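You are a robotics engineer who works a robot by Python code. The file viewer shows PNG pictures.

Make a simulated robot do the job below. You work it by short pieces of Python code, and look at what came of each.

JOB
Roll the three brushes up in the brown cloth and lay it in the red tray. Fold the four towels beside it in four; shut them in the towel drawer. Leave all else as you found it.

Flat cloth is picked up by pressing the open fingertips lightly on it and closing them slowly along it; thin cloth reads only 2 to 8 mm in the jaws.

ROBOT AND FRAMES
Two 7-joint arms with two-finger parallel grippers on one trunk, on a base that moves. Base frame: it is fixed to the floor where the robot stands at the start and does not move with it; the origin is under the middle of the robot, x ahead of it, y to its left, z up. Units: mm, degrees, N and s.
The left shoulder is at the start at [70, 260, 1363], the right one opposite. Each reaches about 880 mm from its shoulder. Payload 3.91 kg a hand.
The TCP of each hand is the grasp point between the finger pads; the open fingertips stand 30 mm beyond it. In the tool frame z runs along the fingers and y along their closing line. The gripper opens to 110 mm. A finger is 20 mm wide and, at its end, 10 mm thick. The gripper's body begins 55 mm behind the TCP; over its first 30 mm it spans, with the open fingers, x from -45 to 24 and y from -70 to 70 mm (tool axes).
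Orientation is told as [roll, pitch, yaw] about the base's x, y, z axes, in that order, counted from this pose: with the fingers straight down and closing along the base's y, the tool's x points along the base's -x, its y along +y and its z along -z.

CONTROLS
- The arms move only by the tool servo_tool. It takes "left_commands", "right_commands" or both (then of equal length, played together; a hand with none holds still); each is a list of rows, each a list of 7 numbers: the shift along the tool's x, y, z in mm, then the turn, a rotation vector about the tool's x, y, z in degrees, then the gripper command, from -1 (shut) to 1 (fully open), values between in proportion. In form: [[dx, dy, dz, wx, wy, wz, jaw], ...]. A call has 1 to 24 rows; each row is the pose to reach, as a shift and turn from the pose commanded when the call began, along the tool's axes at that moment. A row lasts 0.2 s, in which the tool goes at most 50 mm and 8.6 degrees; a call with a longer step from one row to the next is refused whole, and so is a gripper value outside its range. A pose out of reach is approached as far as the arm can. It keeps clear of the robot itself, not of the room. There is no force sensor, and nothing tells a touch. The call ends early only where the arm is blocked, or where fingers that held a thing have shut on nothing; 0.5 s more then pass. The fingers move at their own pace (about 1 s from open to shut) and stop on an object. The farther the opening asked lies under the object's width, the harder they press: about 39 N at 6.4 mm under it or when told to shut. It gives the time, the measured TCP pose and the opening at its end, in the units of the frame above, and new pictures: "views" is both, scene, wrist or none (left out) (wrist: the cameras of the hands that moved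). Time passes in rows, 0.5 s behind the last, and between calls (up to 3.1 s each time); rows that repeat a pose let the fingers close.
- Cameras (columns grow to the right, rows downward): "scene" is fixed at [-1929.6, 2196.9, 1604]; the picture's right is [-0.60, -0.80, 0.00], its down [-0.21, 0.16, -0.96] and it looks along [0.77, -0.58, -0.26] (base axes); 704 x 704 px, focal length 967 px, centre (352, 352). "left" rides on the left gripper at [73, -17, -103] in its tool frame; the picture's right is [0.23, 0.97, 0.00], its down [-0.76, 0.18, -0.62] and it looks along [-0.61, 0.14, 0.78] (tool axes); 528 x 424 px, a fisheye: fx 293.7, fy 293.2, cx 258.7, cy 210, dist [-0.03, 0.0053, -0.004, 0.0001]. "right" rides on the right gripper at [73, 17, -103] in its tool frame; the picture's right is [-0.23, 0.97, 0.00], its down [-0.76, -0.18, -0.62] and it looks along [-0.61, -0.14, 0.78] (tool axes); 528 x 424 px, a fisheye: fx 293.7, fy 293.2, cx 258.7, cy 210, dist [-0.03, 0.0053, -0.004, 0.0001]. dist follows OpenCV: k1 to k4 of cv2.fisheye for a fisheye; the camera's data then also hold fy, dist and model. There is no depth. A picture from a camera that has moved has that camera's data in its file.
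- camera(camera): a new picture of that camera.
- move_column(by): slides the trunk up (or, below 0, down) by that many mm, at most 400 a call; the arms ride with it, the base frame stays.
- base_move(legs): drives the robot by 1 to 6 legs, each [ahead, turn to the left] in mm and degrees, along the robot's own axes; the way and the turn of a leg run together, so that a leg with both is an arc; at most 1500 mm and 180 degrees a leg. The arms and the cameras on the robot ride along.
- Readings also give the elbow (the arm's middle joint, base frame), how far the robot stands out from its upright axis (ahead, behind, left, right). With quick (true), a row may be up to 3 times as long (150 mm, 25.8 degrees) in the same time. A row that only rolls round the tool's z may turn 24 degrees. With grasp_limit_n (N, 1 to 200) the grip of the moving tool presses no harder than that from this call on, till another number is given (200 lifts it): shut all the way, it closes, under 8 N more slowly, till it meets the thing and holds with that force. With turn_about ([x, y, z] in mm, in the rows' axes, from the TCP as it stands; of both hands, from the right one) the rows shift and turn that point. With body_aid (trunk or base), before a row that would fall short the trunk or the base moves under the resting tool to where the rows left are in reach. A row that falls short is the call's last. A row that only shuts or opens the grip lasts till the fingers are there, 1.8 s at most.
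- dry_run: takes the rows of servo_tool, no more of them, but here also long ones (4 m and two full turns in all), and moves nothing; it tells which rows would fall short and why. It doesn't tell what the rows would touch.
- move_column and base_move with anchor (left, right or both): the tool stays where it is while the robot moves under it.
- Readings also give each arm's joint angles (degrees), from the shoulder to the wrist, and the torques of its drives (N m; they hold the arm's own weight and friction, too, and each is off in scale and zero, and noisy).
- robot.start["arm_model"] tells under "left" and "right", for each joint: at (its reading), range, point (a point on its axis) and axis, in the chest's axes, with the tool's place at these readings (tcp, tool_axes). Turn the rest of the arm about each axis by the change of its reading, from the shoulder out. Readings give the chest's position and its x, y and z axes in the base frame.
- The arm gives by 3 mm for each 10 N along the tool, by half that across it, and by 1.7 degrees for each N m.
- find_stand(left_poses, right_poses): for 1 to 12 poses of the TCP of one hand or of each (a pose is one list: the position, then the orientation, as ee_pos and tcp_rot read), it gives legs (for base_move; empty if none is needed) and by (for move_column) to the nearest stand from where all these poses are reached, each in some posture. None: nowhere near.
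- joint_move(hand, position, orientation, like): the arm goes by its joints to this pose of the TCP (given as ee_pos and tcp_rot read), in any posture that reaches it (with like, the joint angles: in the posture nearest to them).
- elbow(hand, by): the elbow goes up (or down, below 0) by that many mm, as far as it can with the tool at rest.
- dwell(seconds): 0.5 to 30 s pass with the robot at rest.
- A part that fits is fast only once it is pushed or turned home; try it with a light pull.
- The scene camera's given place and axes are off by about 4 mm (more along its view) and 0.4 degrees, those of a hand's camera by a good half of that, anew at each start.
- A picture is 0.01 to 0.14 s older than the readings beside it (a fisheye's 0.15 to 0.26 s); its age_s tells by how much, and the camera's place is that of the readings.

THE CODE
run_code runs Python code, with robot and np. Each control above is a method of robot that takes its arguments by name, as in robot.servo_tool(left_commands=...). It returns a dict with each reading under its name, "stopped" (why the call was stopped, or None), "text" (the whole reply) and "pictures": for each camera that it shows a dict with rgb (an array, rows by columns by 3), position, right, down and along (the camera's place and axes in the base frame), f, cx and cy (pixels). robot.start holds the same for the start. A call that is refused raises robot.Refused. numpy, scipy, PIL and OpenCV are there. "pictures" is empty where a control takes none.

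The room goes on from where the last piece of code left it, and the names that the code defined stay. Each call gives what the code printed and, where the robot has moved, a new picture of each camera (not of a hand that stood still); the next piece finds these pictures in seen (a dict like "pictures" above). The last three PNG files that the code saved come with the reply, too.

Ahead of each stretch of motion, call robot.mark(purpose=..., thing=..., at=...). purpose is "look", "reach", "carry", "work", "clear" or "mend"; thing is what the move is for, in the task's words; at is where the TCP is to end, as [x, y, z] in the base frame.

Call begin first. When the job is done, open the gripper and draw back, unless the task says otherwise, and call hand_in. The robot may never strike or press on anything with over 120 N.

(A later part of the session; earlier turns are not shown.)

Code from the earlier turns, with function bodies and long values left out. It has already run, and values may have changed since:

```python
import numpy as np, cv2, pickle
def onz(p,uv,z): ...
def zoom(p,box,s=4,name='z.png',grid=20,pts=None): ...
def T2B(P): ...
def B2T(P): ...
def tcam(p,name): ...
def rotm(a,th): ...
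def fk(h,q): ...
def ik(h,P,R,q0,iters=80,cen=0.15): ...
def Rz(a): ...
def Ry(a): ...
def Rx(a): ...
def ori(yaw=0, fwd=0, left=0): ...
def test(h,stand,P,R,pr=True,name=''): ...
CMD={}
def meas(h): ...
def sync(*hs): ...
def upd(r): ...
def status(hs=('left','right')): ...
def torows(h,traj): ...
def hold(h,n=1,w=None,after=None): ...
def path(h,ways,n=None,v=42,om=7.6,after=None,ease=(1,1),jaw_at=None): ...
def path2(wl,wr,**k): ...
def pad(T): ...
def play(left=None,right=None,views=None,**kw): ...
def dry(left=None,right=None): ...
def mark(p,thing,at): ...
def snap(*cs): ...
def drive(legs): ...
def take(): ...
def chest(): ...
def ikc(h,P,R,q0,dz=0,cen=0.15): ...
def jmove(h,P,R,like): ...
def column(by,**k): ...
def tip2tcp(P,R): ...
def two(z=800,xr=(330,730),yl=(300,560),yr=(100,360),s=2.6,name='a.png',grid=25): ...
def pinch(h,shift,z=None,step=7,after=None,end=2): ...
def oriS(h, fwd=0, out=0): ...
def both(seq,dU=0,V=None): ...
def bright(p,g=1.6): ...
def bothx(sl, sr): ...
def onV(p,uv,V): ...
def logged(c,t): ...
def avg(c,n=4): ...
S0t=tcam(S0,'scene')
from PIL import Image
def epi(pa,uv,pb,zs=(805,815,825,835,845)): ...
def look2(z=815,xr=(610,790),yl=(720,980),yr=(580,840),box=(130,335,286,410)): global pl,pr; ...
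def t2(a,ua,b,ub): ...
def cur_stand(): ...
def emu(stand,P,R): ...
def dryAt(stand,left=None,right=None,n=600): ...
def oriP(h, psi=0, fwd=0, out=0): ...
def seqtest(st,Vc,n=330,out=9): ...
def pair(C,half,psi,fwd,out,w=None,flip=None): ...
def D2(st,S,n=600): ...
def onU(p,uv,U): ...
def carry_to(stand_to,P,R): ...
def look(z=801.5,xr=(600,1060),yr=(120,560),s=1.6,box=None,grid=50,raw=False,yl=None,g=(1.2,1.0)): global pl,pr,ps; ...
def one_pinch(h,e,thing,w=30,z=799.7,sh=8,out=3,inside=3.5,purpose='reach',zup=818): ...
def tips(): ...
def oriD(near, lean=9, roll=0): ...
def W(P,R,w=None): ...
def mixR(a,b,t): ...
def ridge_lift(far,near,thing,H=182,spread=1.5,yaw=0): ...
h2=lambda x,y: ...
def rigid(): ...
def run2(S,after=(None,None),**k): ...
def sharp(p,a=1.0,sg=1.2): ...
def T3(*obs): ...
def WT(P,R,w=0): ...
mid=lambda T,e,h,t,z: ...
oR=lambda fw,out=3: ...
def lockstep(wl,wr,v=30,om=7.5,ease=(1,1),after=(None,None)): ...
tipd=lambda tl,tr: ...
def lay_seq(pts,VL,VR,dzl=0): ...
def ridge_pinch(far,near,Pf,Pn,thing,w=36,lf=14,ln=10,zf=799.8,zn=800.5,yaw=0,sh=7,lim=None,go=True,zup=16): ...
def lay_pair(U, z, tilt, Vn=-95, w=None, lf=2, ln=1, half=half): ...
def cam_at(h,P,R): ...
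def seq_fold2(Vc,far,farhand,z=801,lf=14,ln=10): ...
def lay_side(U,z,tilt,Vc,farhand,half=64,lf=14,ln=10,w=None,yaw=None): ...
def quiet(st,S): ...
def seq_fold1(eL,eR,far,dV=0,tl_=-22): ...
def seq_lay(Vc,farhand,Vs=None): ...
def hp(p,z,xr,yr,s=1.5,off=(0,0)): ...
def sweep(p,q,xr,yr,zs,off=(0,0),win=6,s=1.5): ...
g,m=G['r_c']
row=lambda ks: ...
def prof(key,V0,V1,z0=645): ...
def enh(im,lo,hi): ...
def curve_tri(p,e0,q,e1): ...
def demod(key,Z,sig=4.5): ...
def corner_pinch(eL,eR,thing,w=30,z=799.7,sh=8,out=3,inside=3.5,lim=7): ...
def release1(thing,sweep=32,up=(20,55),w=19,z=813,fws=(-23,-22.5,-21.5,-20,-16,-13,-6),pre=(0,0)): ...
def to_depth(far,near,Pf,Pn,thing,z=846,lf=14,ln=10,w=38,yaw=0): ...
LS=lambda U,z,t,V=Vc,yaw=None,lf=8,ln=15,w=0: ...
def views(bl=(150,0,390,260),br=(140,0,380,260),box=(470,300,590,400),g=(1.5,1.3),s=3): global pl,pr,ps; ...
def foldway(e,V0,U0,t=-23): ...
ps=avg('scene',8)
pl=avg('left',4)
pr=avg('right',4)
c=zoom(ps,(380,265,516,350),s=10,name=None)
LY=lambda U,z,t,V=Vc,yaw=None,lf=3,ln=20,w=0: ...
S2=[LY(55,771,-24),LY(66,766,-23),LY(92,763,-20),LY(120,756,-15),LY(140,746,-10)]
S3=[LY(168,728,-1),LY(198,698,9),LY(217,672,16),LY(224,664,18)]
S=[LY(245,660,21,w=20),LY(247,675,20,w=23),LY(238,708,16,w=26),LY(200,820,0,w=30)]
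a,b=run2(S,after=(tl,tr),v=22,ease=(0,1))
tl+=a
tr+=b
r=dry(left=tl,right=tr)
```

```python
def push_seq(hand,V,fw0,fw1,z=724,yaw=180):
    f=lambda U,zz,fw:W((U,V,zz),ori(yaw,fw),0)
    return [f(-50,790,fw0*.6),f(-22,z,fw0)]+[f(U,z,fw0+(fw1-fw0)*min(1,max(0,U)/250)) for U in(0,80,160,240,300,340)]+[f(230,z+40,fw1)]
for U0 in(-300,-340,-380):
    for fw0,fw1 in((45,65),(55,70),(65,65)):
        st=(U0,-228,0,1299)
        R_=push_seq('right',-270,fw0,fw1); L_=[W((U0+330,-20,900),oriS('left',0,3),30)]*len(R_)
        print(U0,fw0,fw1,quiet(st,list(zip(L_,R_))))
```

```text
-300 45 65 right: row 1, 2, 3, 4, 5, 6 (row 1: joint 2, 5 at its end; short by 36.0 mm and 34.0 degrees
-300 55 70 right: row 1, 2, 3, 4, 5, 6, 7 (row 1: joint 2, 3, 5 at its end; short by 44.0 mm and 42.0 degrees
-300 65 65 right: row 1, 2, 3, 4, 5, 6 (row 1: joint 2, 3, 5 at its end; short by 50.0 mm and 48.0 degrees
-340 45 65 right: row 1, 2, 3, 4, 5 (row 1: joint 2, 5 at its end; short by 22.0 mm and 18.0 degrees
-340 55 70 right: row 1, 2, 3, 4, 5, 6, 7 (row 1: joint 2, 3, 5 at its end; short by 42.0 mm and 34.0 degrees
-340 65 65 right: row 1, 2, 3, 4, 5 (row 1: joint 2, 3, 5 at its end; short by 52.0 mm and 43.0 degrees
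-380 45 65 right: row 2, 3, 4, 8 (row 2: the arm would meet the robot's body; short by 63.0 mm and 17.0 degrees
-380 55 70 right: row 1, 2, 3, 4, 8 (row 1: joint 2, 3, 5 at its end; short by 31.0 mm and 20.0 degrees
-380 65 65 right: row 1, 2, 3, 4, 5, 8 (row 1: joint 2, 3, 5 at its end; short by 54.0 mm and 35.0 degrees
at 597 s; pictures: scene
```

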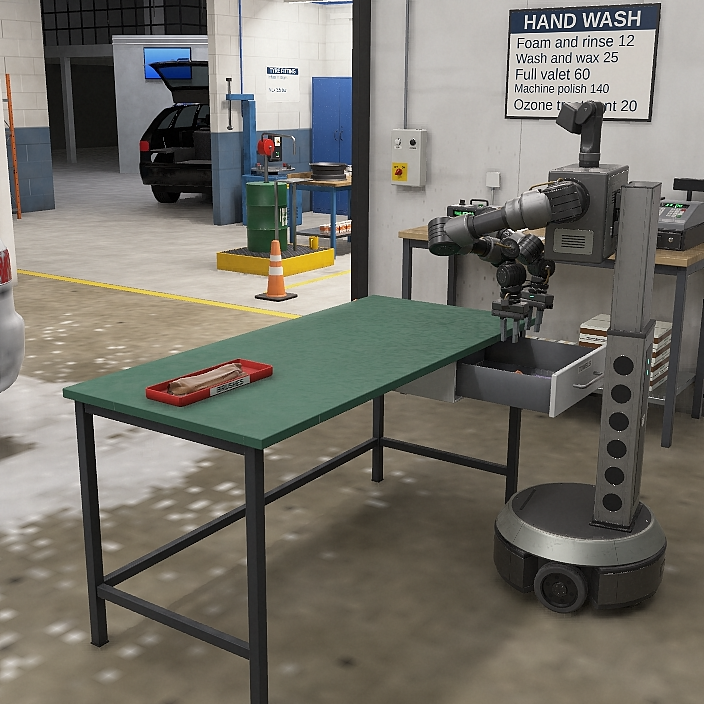

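```python
def push_seq(Rf,V,fw0,fw1,z=724):
    f=lambda U,zz,fw:W((U,V,zz),Rf(fw),0)
    return [f(-45,790,fw0*.6),f(-25,z,fw0)]+[f(U,z,fw0+(fw1-fw0)*min(1,max(0,U)/280)) for U in(0,80,160,240,300,340)]+[f(230,z+60,fw1-10)]
for U0 in(-280,-320):
    st=(U0,-228,0,1299)
    for fw0,fw1 in((15,52),(25,55)):
        for nm,Rf in(('R180',lambda fw:ori(180,fw)),('Rflip',lambda fw:ori(-90,fw)),('RS',lambda fw:oriS('right',fw,0))):
            R_=push_seq(Rf,-275,fw0,fw1); L_=[W((U0+330,-20,900),oriS('left',0,3),30)]*len(R_)
            if nm=='RS': R_=[W((U0+280,-330,850),ori(180,0),0)]+R_; L_=L_+L_[:1]
            print(U0,fw0,fw1,nm,quiet(st,list(zip(L_,R_))))
        L_=push_seq(lambda fw:oriS('left',fw,0),-225,fw0,fw1); R_=[W((U0+330,-450,900),ori(180,0),30)]*len(L_)
        print(U0,fw0,fw1,'LS',quiet(st,list(zip(L_,R_))))
```

```text
-280 15 52 R180 OK
-280 15 52 Rflip OK
-280 15 52 RS OK
-280 15 52 LS OK
-280 25 55 R180 right: row 1, 2 (row 1: the arm would meet the robot's body; short by 4.0 mm and 4.0 degrees
-280 25 55 Rflip right: row 1, 2 (row 1: the arm would meet the robot's body; short by 6.0 mm and 3.0 degrees
-280 25 55 RS right: row 2, 3 (row 2: the arm would meet the robot's body; short by 4.0 mm and 4.0 degrees
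-280 25 55 LS left: row 1, 2, 3 (row 1: joint 2, 5 at its end; short by 11.0 mm and 2.0 degrees
-320 15 52 R180 OK
-320 15 52 Rflip OK
-320 15 52 RS OK
-320 15 52 LS OK
-320 25 55 R180 OK
-320 25 55 Rflip OK
-320 25 55 RS OK
-320 25 55 LS OK
at 597 s; pictures: scene
```

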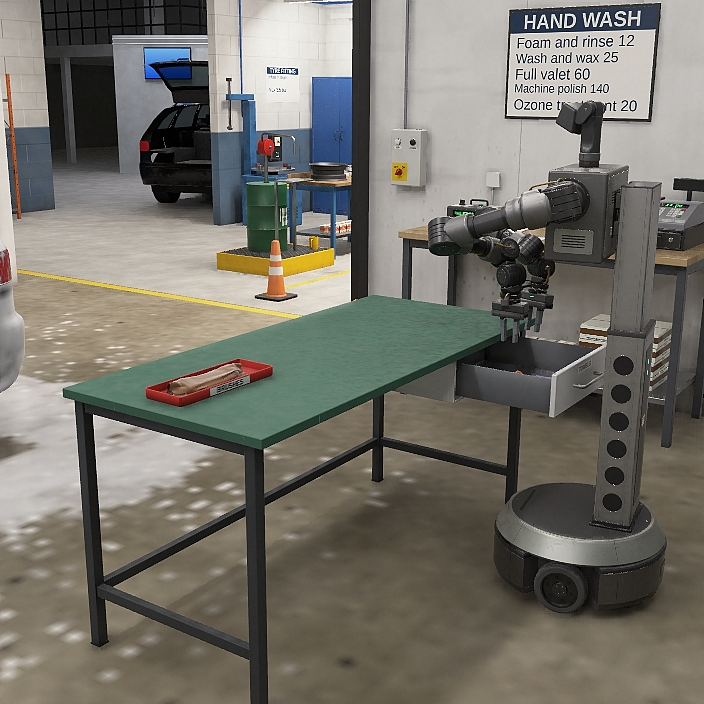

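```python
mark('reach','towel drawer',(-30,-270,752))
drive([[-275,-9.3]]); status(); print(tips())
look(z=762,xr=(-120,340),yr=(-520,20),s=1.2,raw=True,box=(440,300,620,430))
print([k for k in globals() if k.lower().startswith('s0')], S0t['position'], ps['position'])
```

```text
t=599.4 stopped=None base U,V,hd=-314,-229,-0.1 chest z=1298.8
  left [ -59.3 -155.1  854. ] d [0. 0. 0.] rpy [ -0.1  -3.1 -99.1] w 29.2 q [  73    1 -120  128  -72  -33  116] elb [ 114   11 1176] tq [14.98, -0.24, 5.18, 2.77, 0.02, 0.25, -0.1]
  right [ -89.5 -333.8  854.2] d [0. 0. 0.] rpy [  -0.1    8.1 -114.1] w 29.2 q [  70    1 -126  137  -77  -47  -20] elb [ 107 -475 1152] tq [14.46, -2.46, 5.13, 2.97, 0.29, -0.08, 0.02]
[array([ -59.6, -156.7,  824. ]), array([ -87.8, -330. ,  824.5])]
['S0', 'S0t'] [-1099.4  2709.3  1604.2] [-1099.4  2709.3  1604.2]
at 599 s; pictures: scene, right, left, o.png, left_now.png, right_now.png
```

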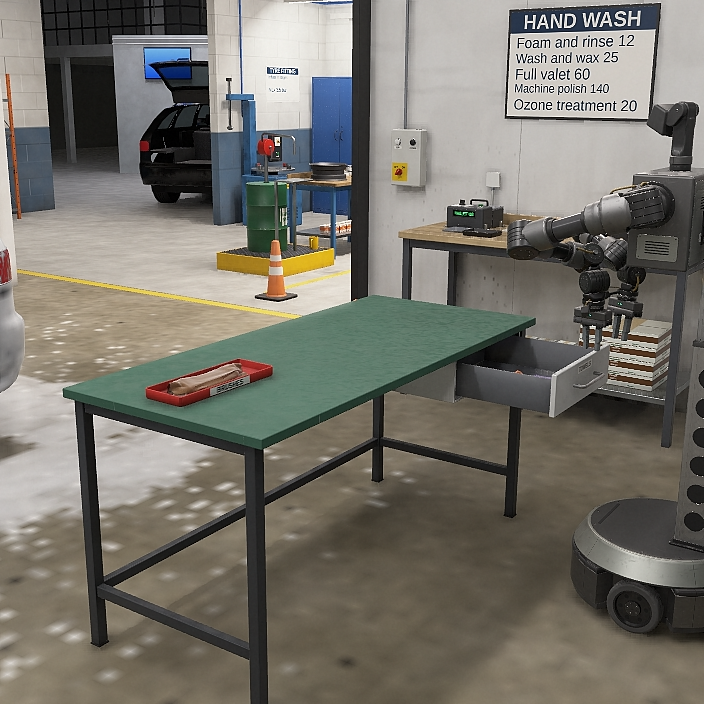

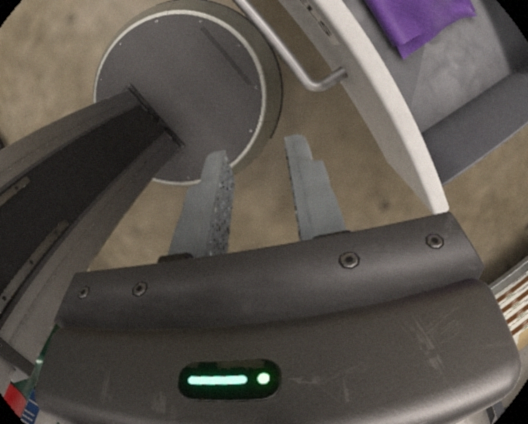

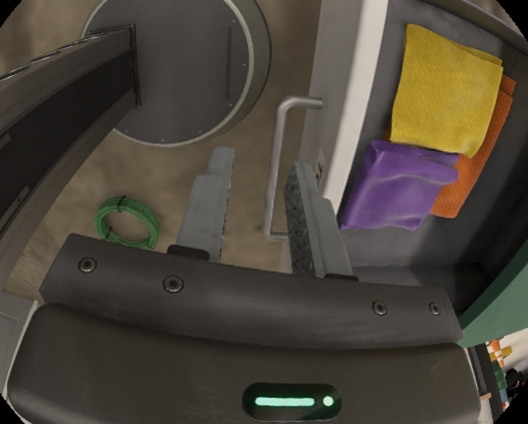

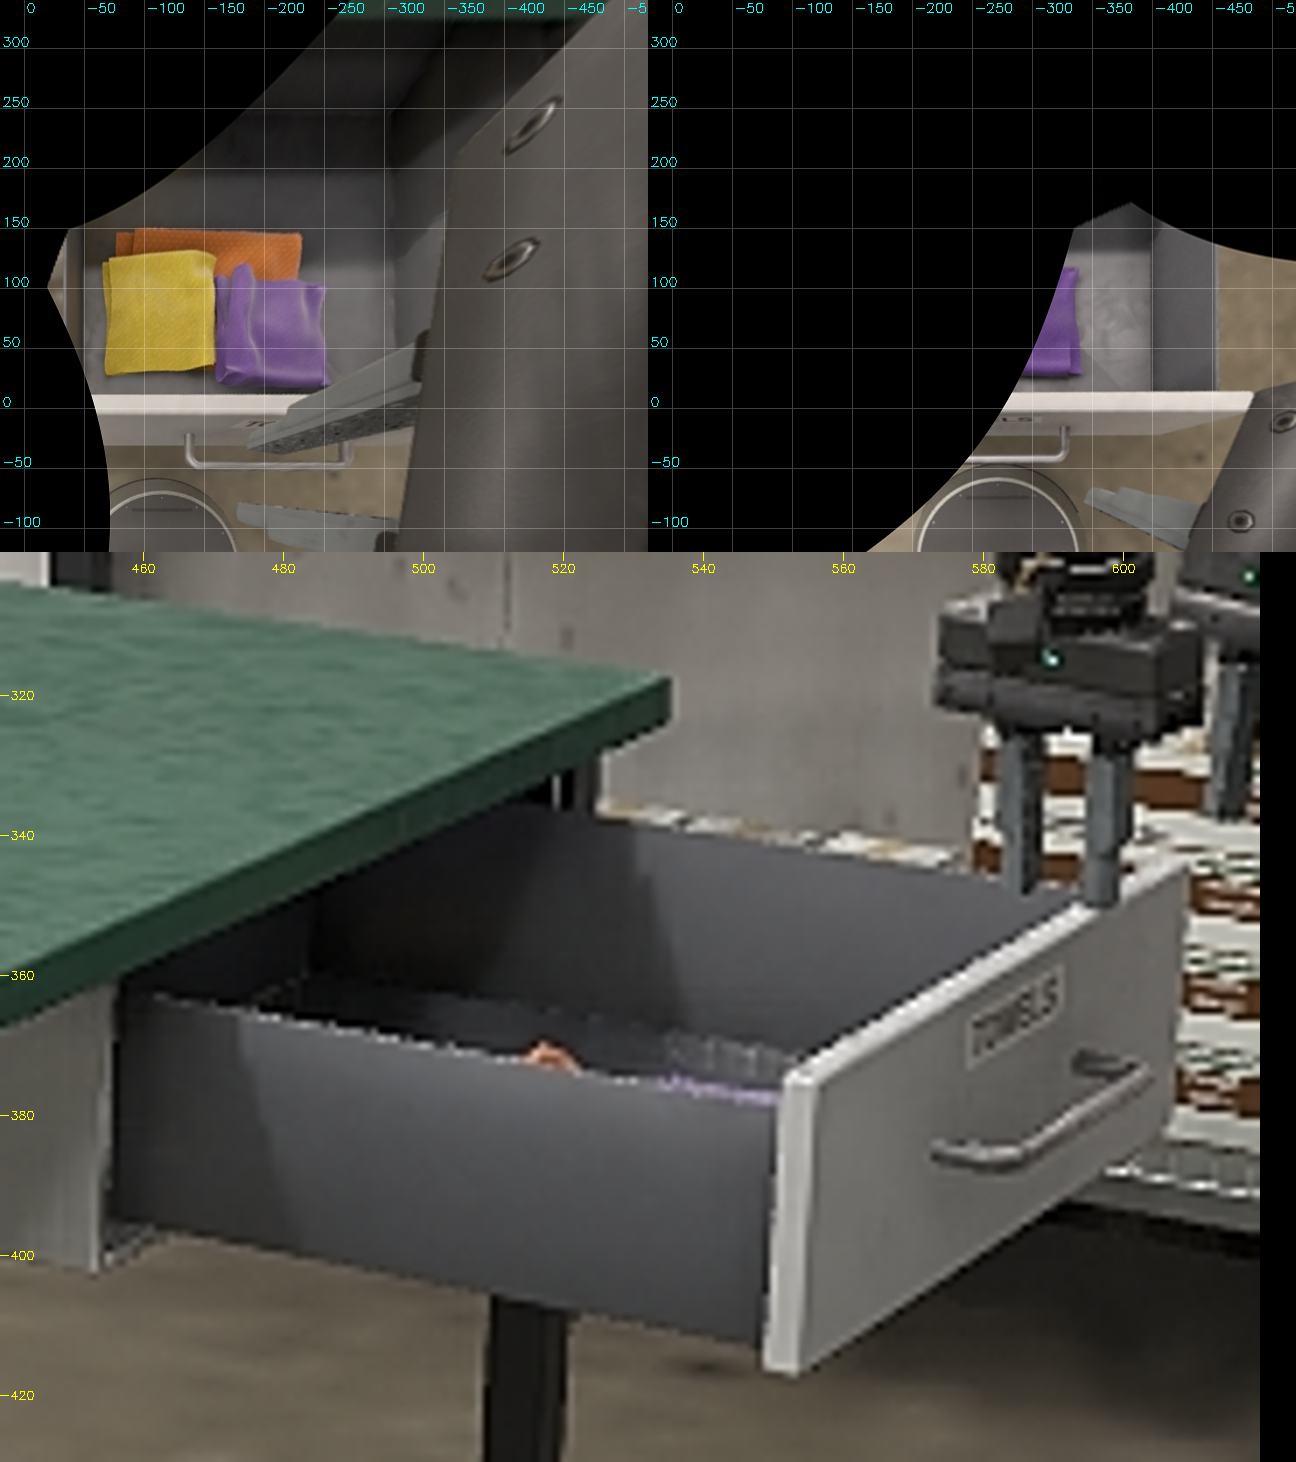

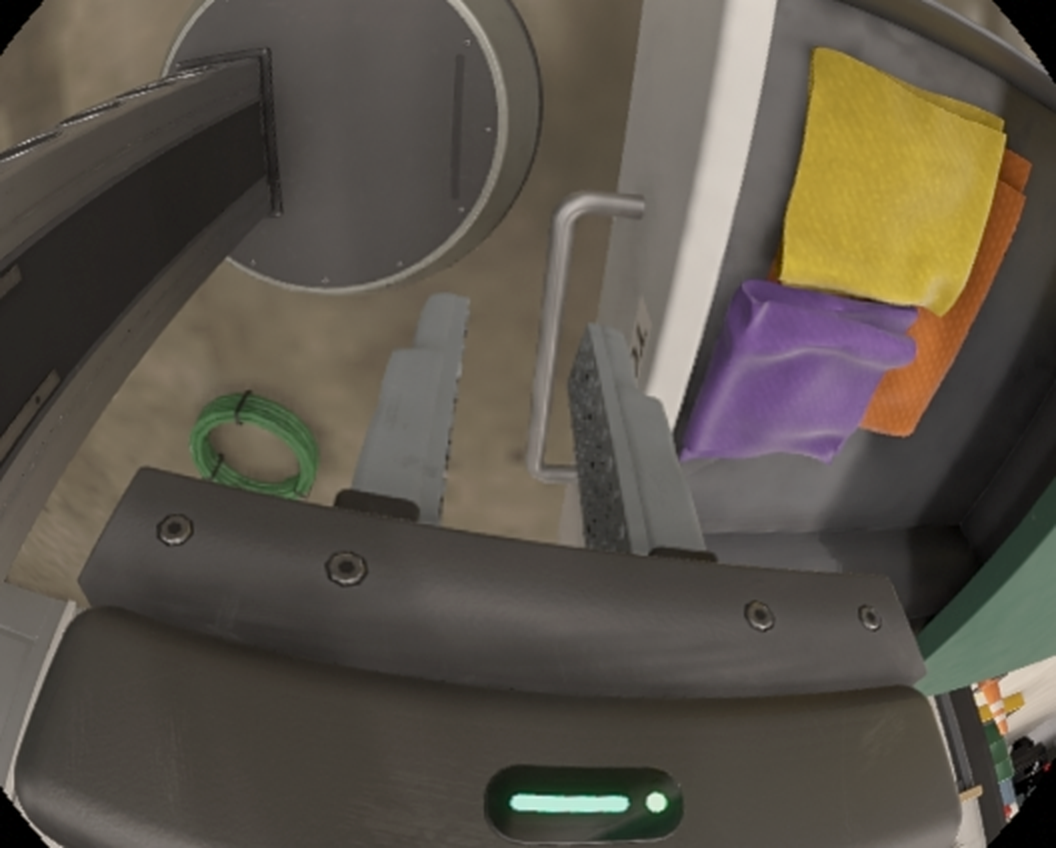

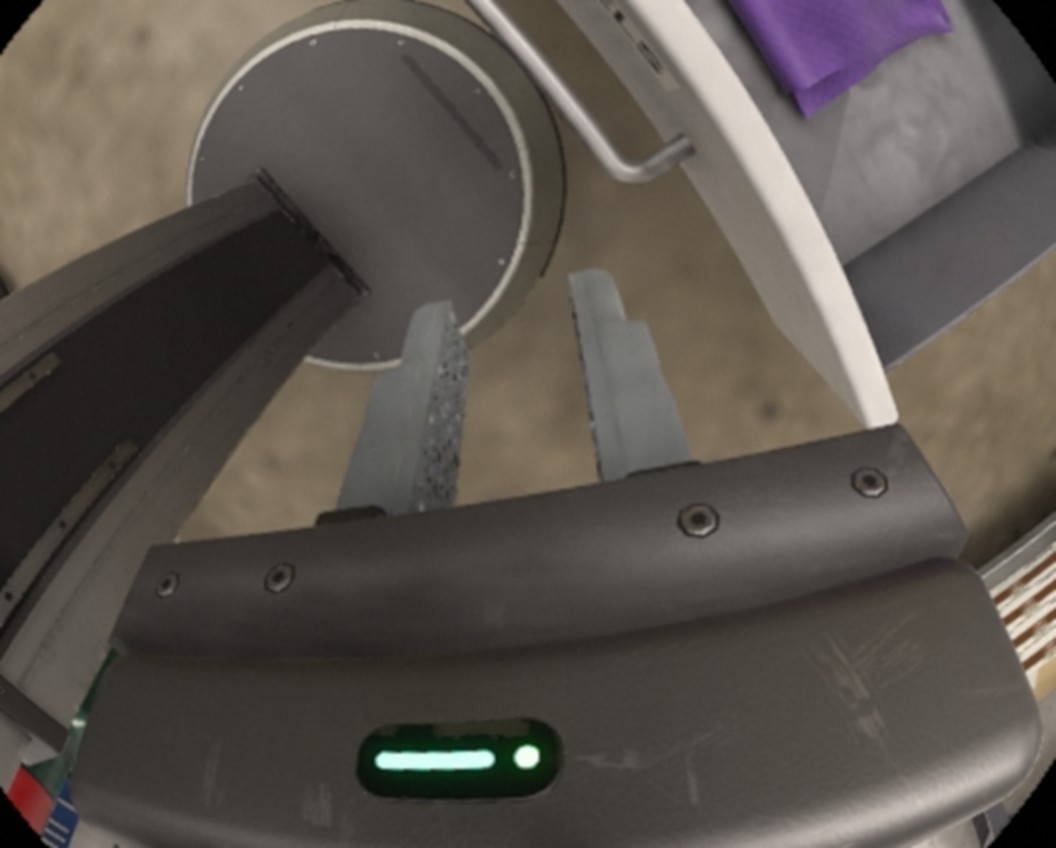

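```python
f=lambda U,z,fw,w=0,V=-262:W((U,V,z),ori(180,fw),w)
Rr=CMD['right'][1]
wr=[W((-68,-300,790),mixR(Rr,ori(180,22),.6),8),f(-36,732,22,0,-266),f(-22,724,24)]
wl=[W((-30,-10,890),oriS('left',0,3),30)]
tl,tr=path2(wl,wr,v=24,om=8); 
t2=path('right',[f(80,724,34),f(190,724,46),f(285,724,55)],v=30,after=tr,ease=(1,0))
t2+=[f(U,724,55) for U in(303,314,321,325)]
print(len(tr),len(t2),[round((x[0]+x[1][:,2]*30)[0]) for x in t2])
r=dry(left=tl,right=tr+t2); assert 'every row' in r['text']
mark('reach','towel drawer',tr[-1][0]); play(left=tl,right=tr); status()
mark('work','towel drawer',t2[-1][0]); play(right=t2); status(('right',))
ps=avg('scene',8); a=zoom(S0t,(400,310,560,430),s=6,name=None); b=zoom(ps,(400,310,560,430),s=6,name=None); Image.fromarray(np.vstack([a,b])).save('/tmp/z.png')
```

```text
11 15 [-12, 18, 48, 78, 107, 137, 167, 197, 226, 256, 285, 303, 314, 321, 325]
every row is in reach
t=602.1 stopped=None base U,V,hd=-315,-229,-0.1 chest z=1299.1
  left [-31.4  -7.8 920.4] d [-1.4  0.6  0.4] rpy [  0.2  -3.2 -89.9] w 29.2 q [  96   22 -141  144  -48  -34  105] elb [ 114  152 1314] tq [15.53, 0.79, 3.4, 2.35, -0.12, 0.24, -0.12]
  right [ -35.4 -261.7  752.1] d [-1.2  0.3  0.7] rpy [   0.1   24.  -179.8] w 0.0 q [  60  -18 -138  102  -80  -54   48] elb [  51 -358 1101] tq [13.63, -5.74, 5.33, 2.57, -0.36, -0.39, 0.02]
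t=605.5 stopped=None base U,V,hd=-315,-229,0.0 chest z=1298.8
  right [ 290.6 -261.   739.8] d [-9.8  1.  -1.4] rpy [   0.    54.1 -179.5] w 0.0 q [  60   -4 -133   58  -12  -56  -37] elb [  72 -443 1093] tq [30.43, -2.18, 7.26, -8.08, 2.24, -2.7, -0.02]
at 605 s; pictures: scene, right, left, z.png
```

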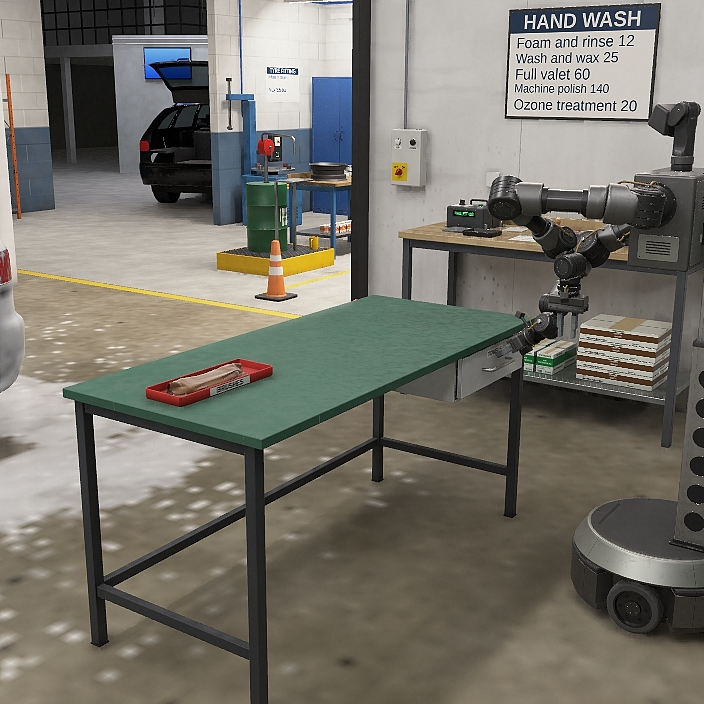

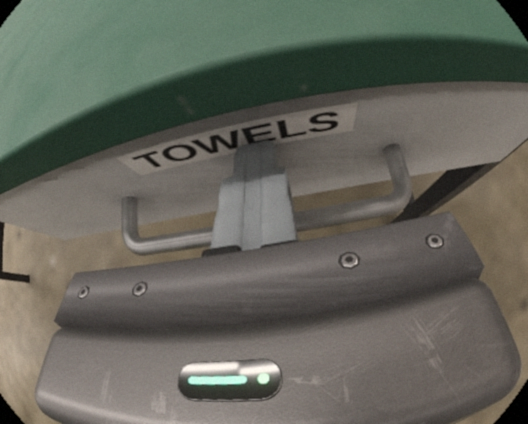

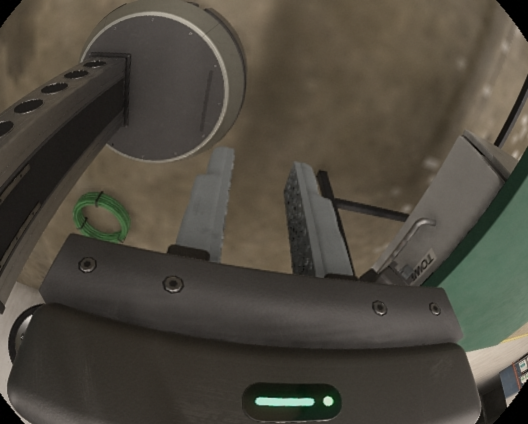

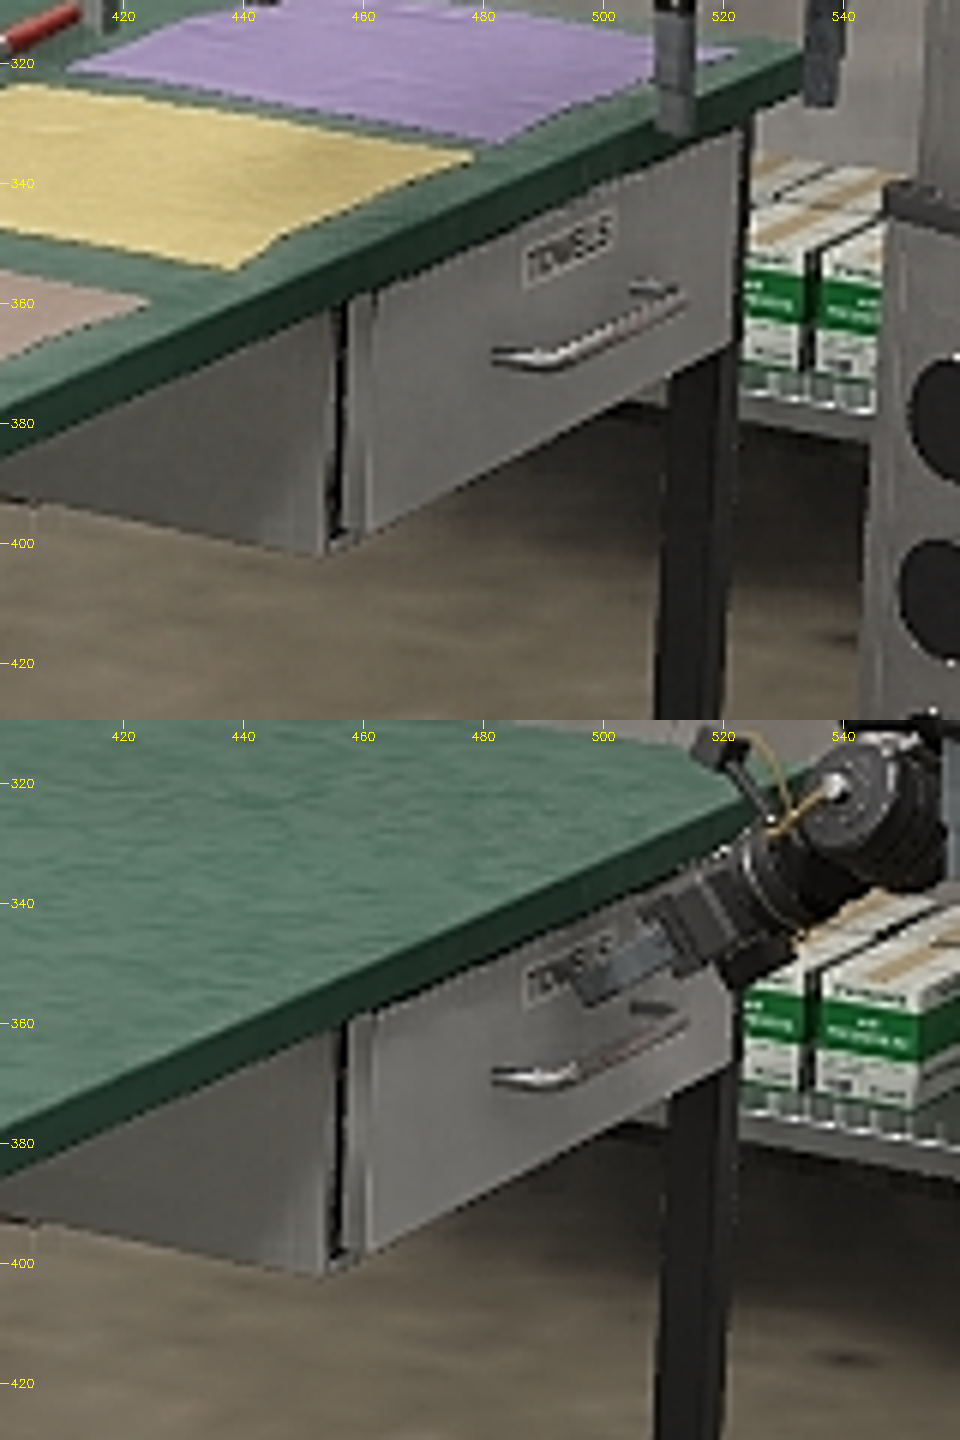

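```python
tr=path('right',[f(280,730,53,6,-264),f(160,790,34,50,-320),f(30,885,8,80,-420)],v=34)
tl=[(CMD['left'][0],CMD['left'][1],29+(80-29)*min(1,(i+1)/8)) for i in range(len(tr))]
r=dry(left=tl,right=tr); assert 'every row' in r['text']
mark('clear','towel drawer',tr[-1][0]); play(left=tl,right=tr,grasp_limit_n=200); status()
ps=avg('scene',10); a=zoom(S0t,(400,330,540,420),s=5,name=None); b=zoom(ps,(400,330,540,420),s=5,name=None); c=zoom(ps,(135,345,275,415),s=10,name=None)
Image.fromarray(np.vstack([np.hstack([a,b]),c])).save('/tmp/z.png')
Image.fromarray(np.hstack([S0t['rgb'],ps['rgb']])).save('/tmp/o.png')
g=lambda p:cv2.cvtColor(p['rgb'],cv2.COLOR_RGB2GRAY).astype(np.float32)[358:398,450:516]
print('shift px',cv2.phaseCorrelate(g(S0t),g(ps),cv2.createHanningWindow((66,40),cv2.CV_32F)))
```

```text
right hand would fall short: row 12, 13 (row 12: joint 6 at its end (1 is at the shoulder); short by 26.0 mm and 4.0 degrees; another posture of the arm reaches the last pose; with body_aid the robot looks for a place from which the rows are in reach)
Traceback (most recent call last):
  File "code268", line 3, in <module>
    r=dry(left=tl,right=tr); assert 'every row' in r['text']
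                                    ^^^^^^^^^^^^^^^^^^^^^^^^
AssertionError
at 605 s; pictures: scene
```

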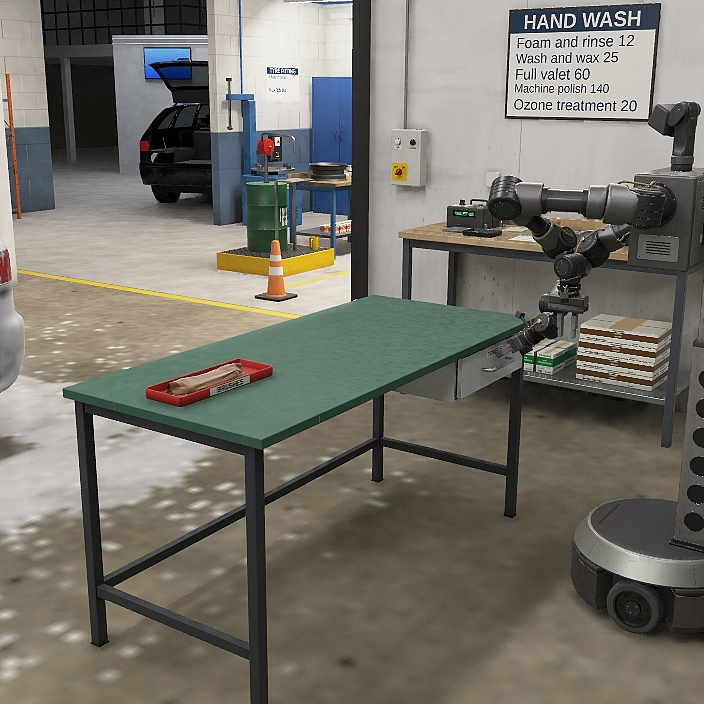

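```python
tr=path('right',[f(280,728,52,6,-263),f(180,765,32,50,-290),f(90,820,8,80,-330)],v=34)
tl=[(CMD['left'][0],CMD['left'][1],29+(80-29)*min(1,(i+1)/8)) for i in range(len(tr))]
r=dry(left=tl,right=tr); assert 'every row' in r['text']
mark('clear','towel drawer',tr[-1][0]); play(left=tl,right=tr,grasp_limit_n=200); status()
ps=avg('scene',10); a=zoom(S0t,(400,330,540,420),s=5,name=None); b=zoom(ps,(400,330,540,420),s=5,name=None); c=zoom(ps,(135,345,275,415),s=10,name=None)
Image.fromarray(np.vstack([np.hstack([a,b]),c])).save('/tmp/z.png')
Image.fromarray(np.hstack([S0t['rgb'],ps['rgb']])).save('/tmp/o.png')
g=lambda p:cv2.cvtColor(p['rgb'],cv2.COLOR_RGB2GRAY).astype(np.float32)[358:398,450:516]
print('shift px',cv2.phaseCorrelate(g(S0t),g(ps),cv2.createHanningWindow((66,40),cv2.CV_32F)))
```

```text
every row is in reach
t=607.9 stopped=None base U,V,hd=-315,-229,-0.1 chest z=1299.0
  left [-31.7  -8.7 920.7] d [-1.7 -0.2  0.7] rpy [ -0.1  -3.  -90. ] w 79.9 q [  96   22 -141  144  -48  -34  106] elb [ 115  150 1314] tq [15.52, 0.64, 2.56, 2.7, -0.03, 0.07, -0.06]
  right [  84.4 -329.8  850.5] d [-1.4  0.2  0.8] rpy [  -0.1    8.2 -179.9] w 78.4 q [  68   14 -102  110  -82  -34    6] elb [ 102 -554 1155] tq [18.17, -2.67, 7.28, 1.3, 0.04, -0.04, 0.01]
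shift px ((0.022437613948731894, 0.0770854993867438), 0.8921597697668605)
at 608 s; pictures: scene, right, left, z.png, o.png
```

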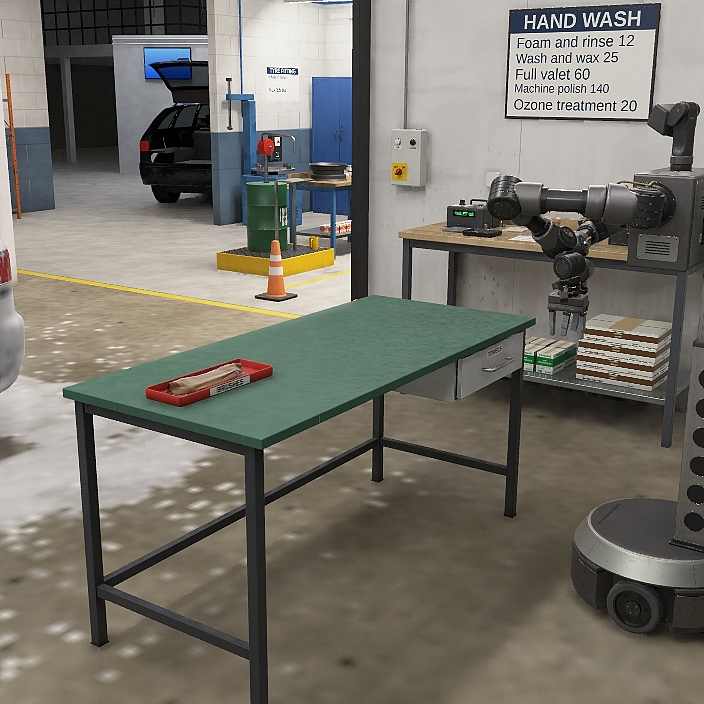

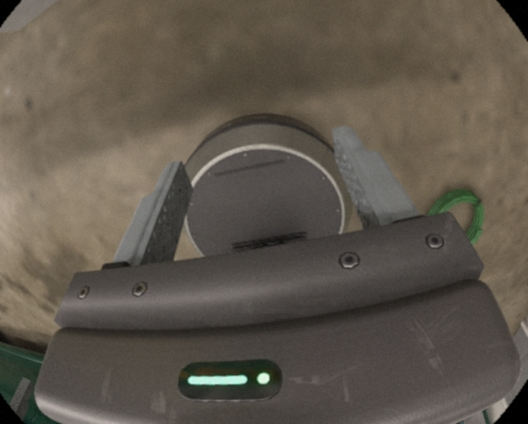

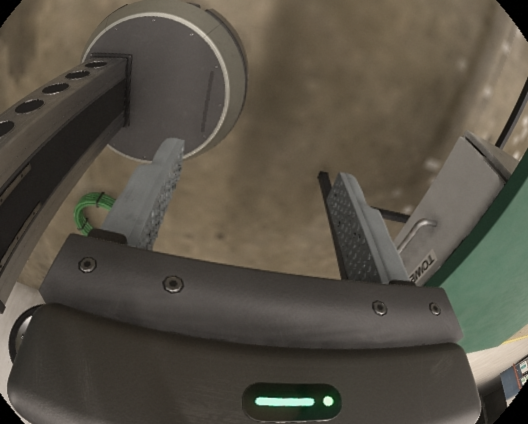

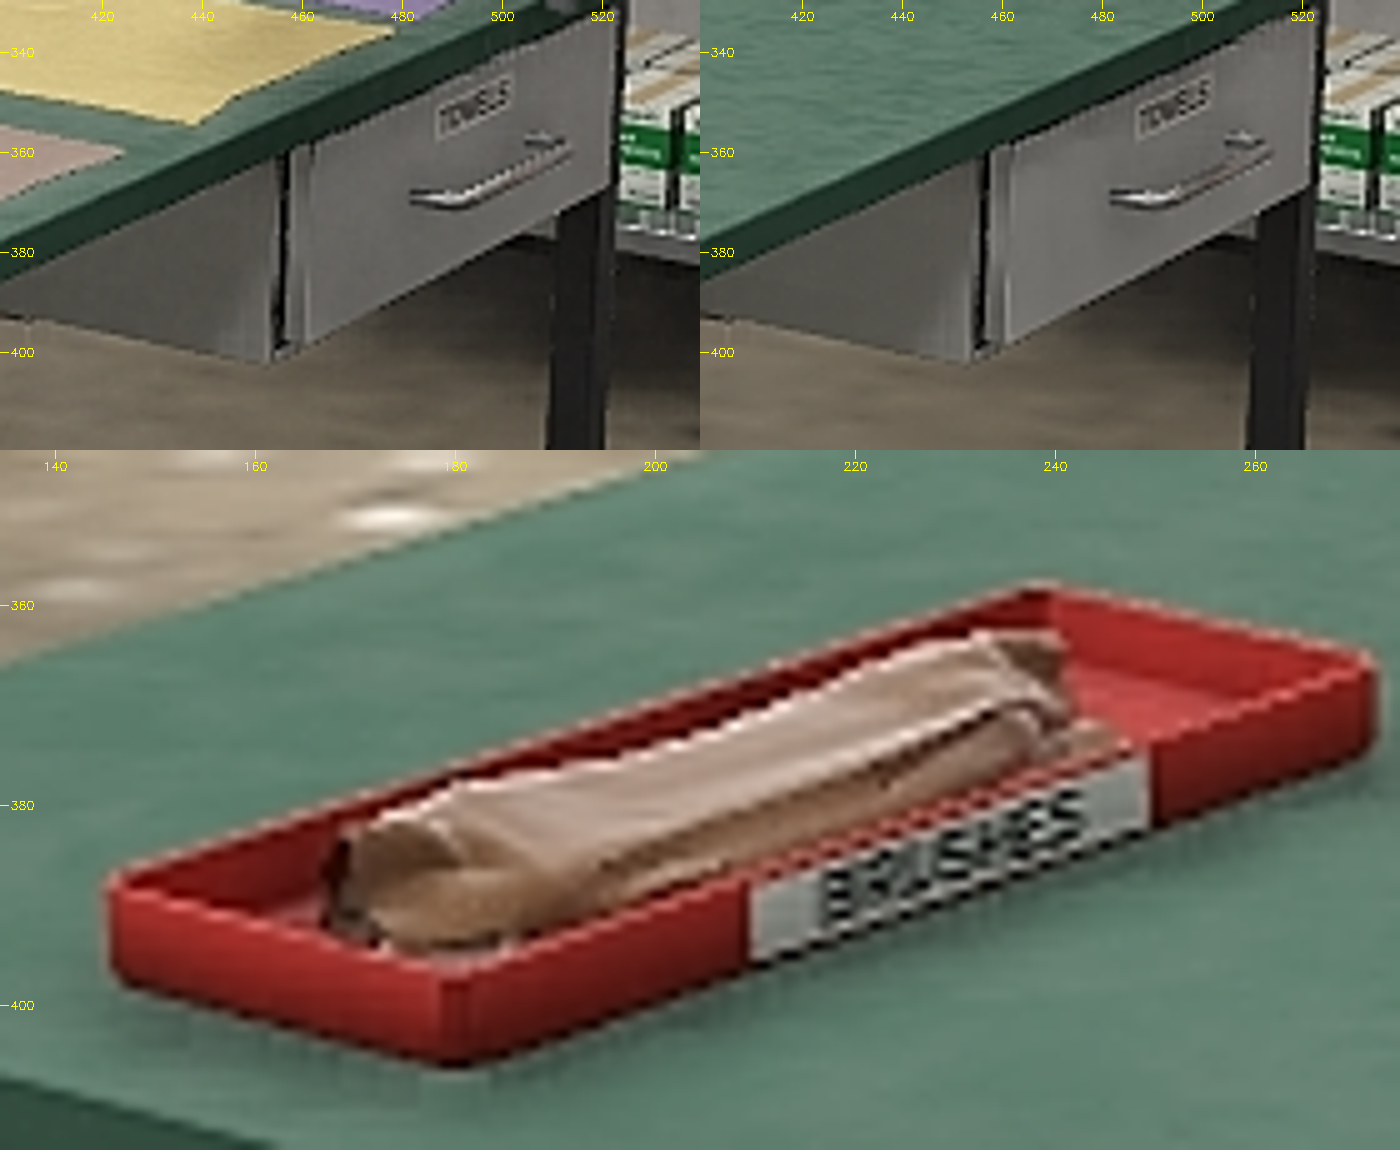

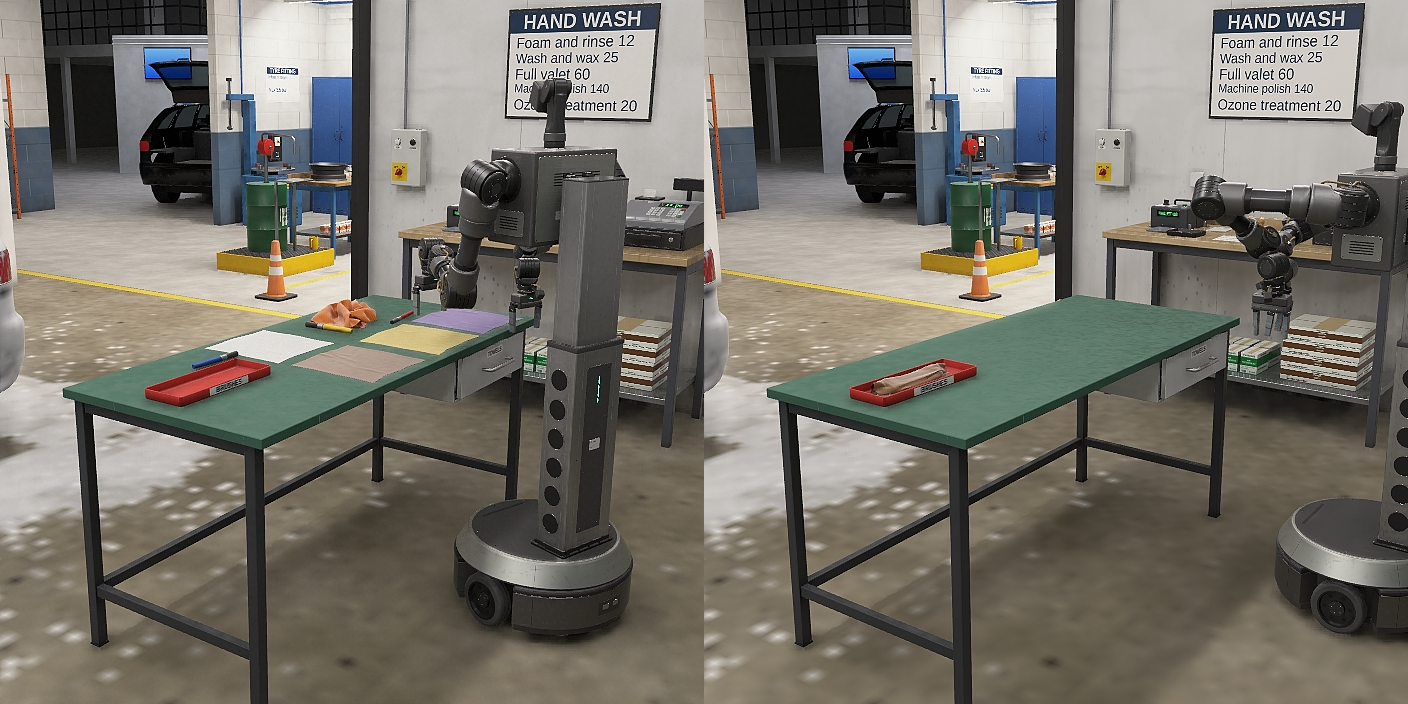

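Request:
hand_in()

```text
Handed in.
```

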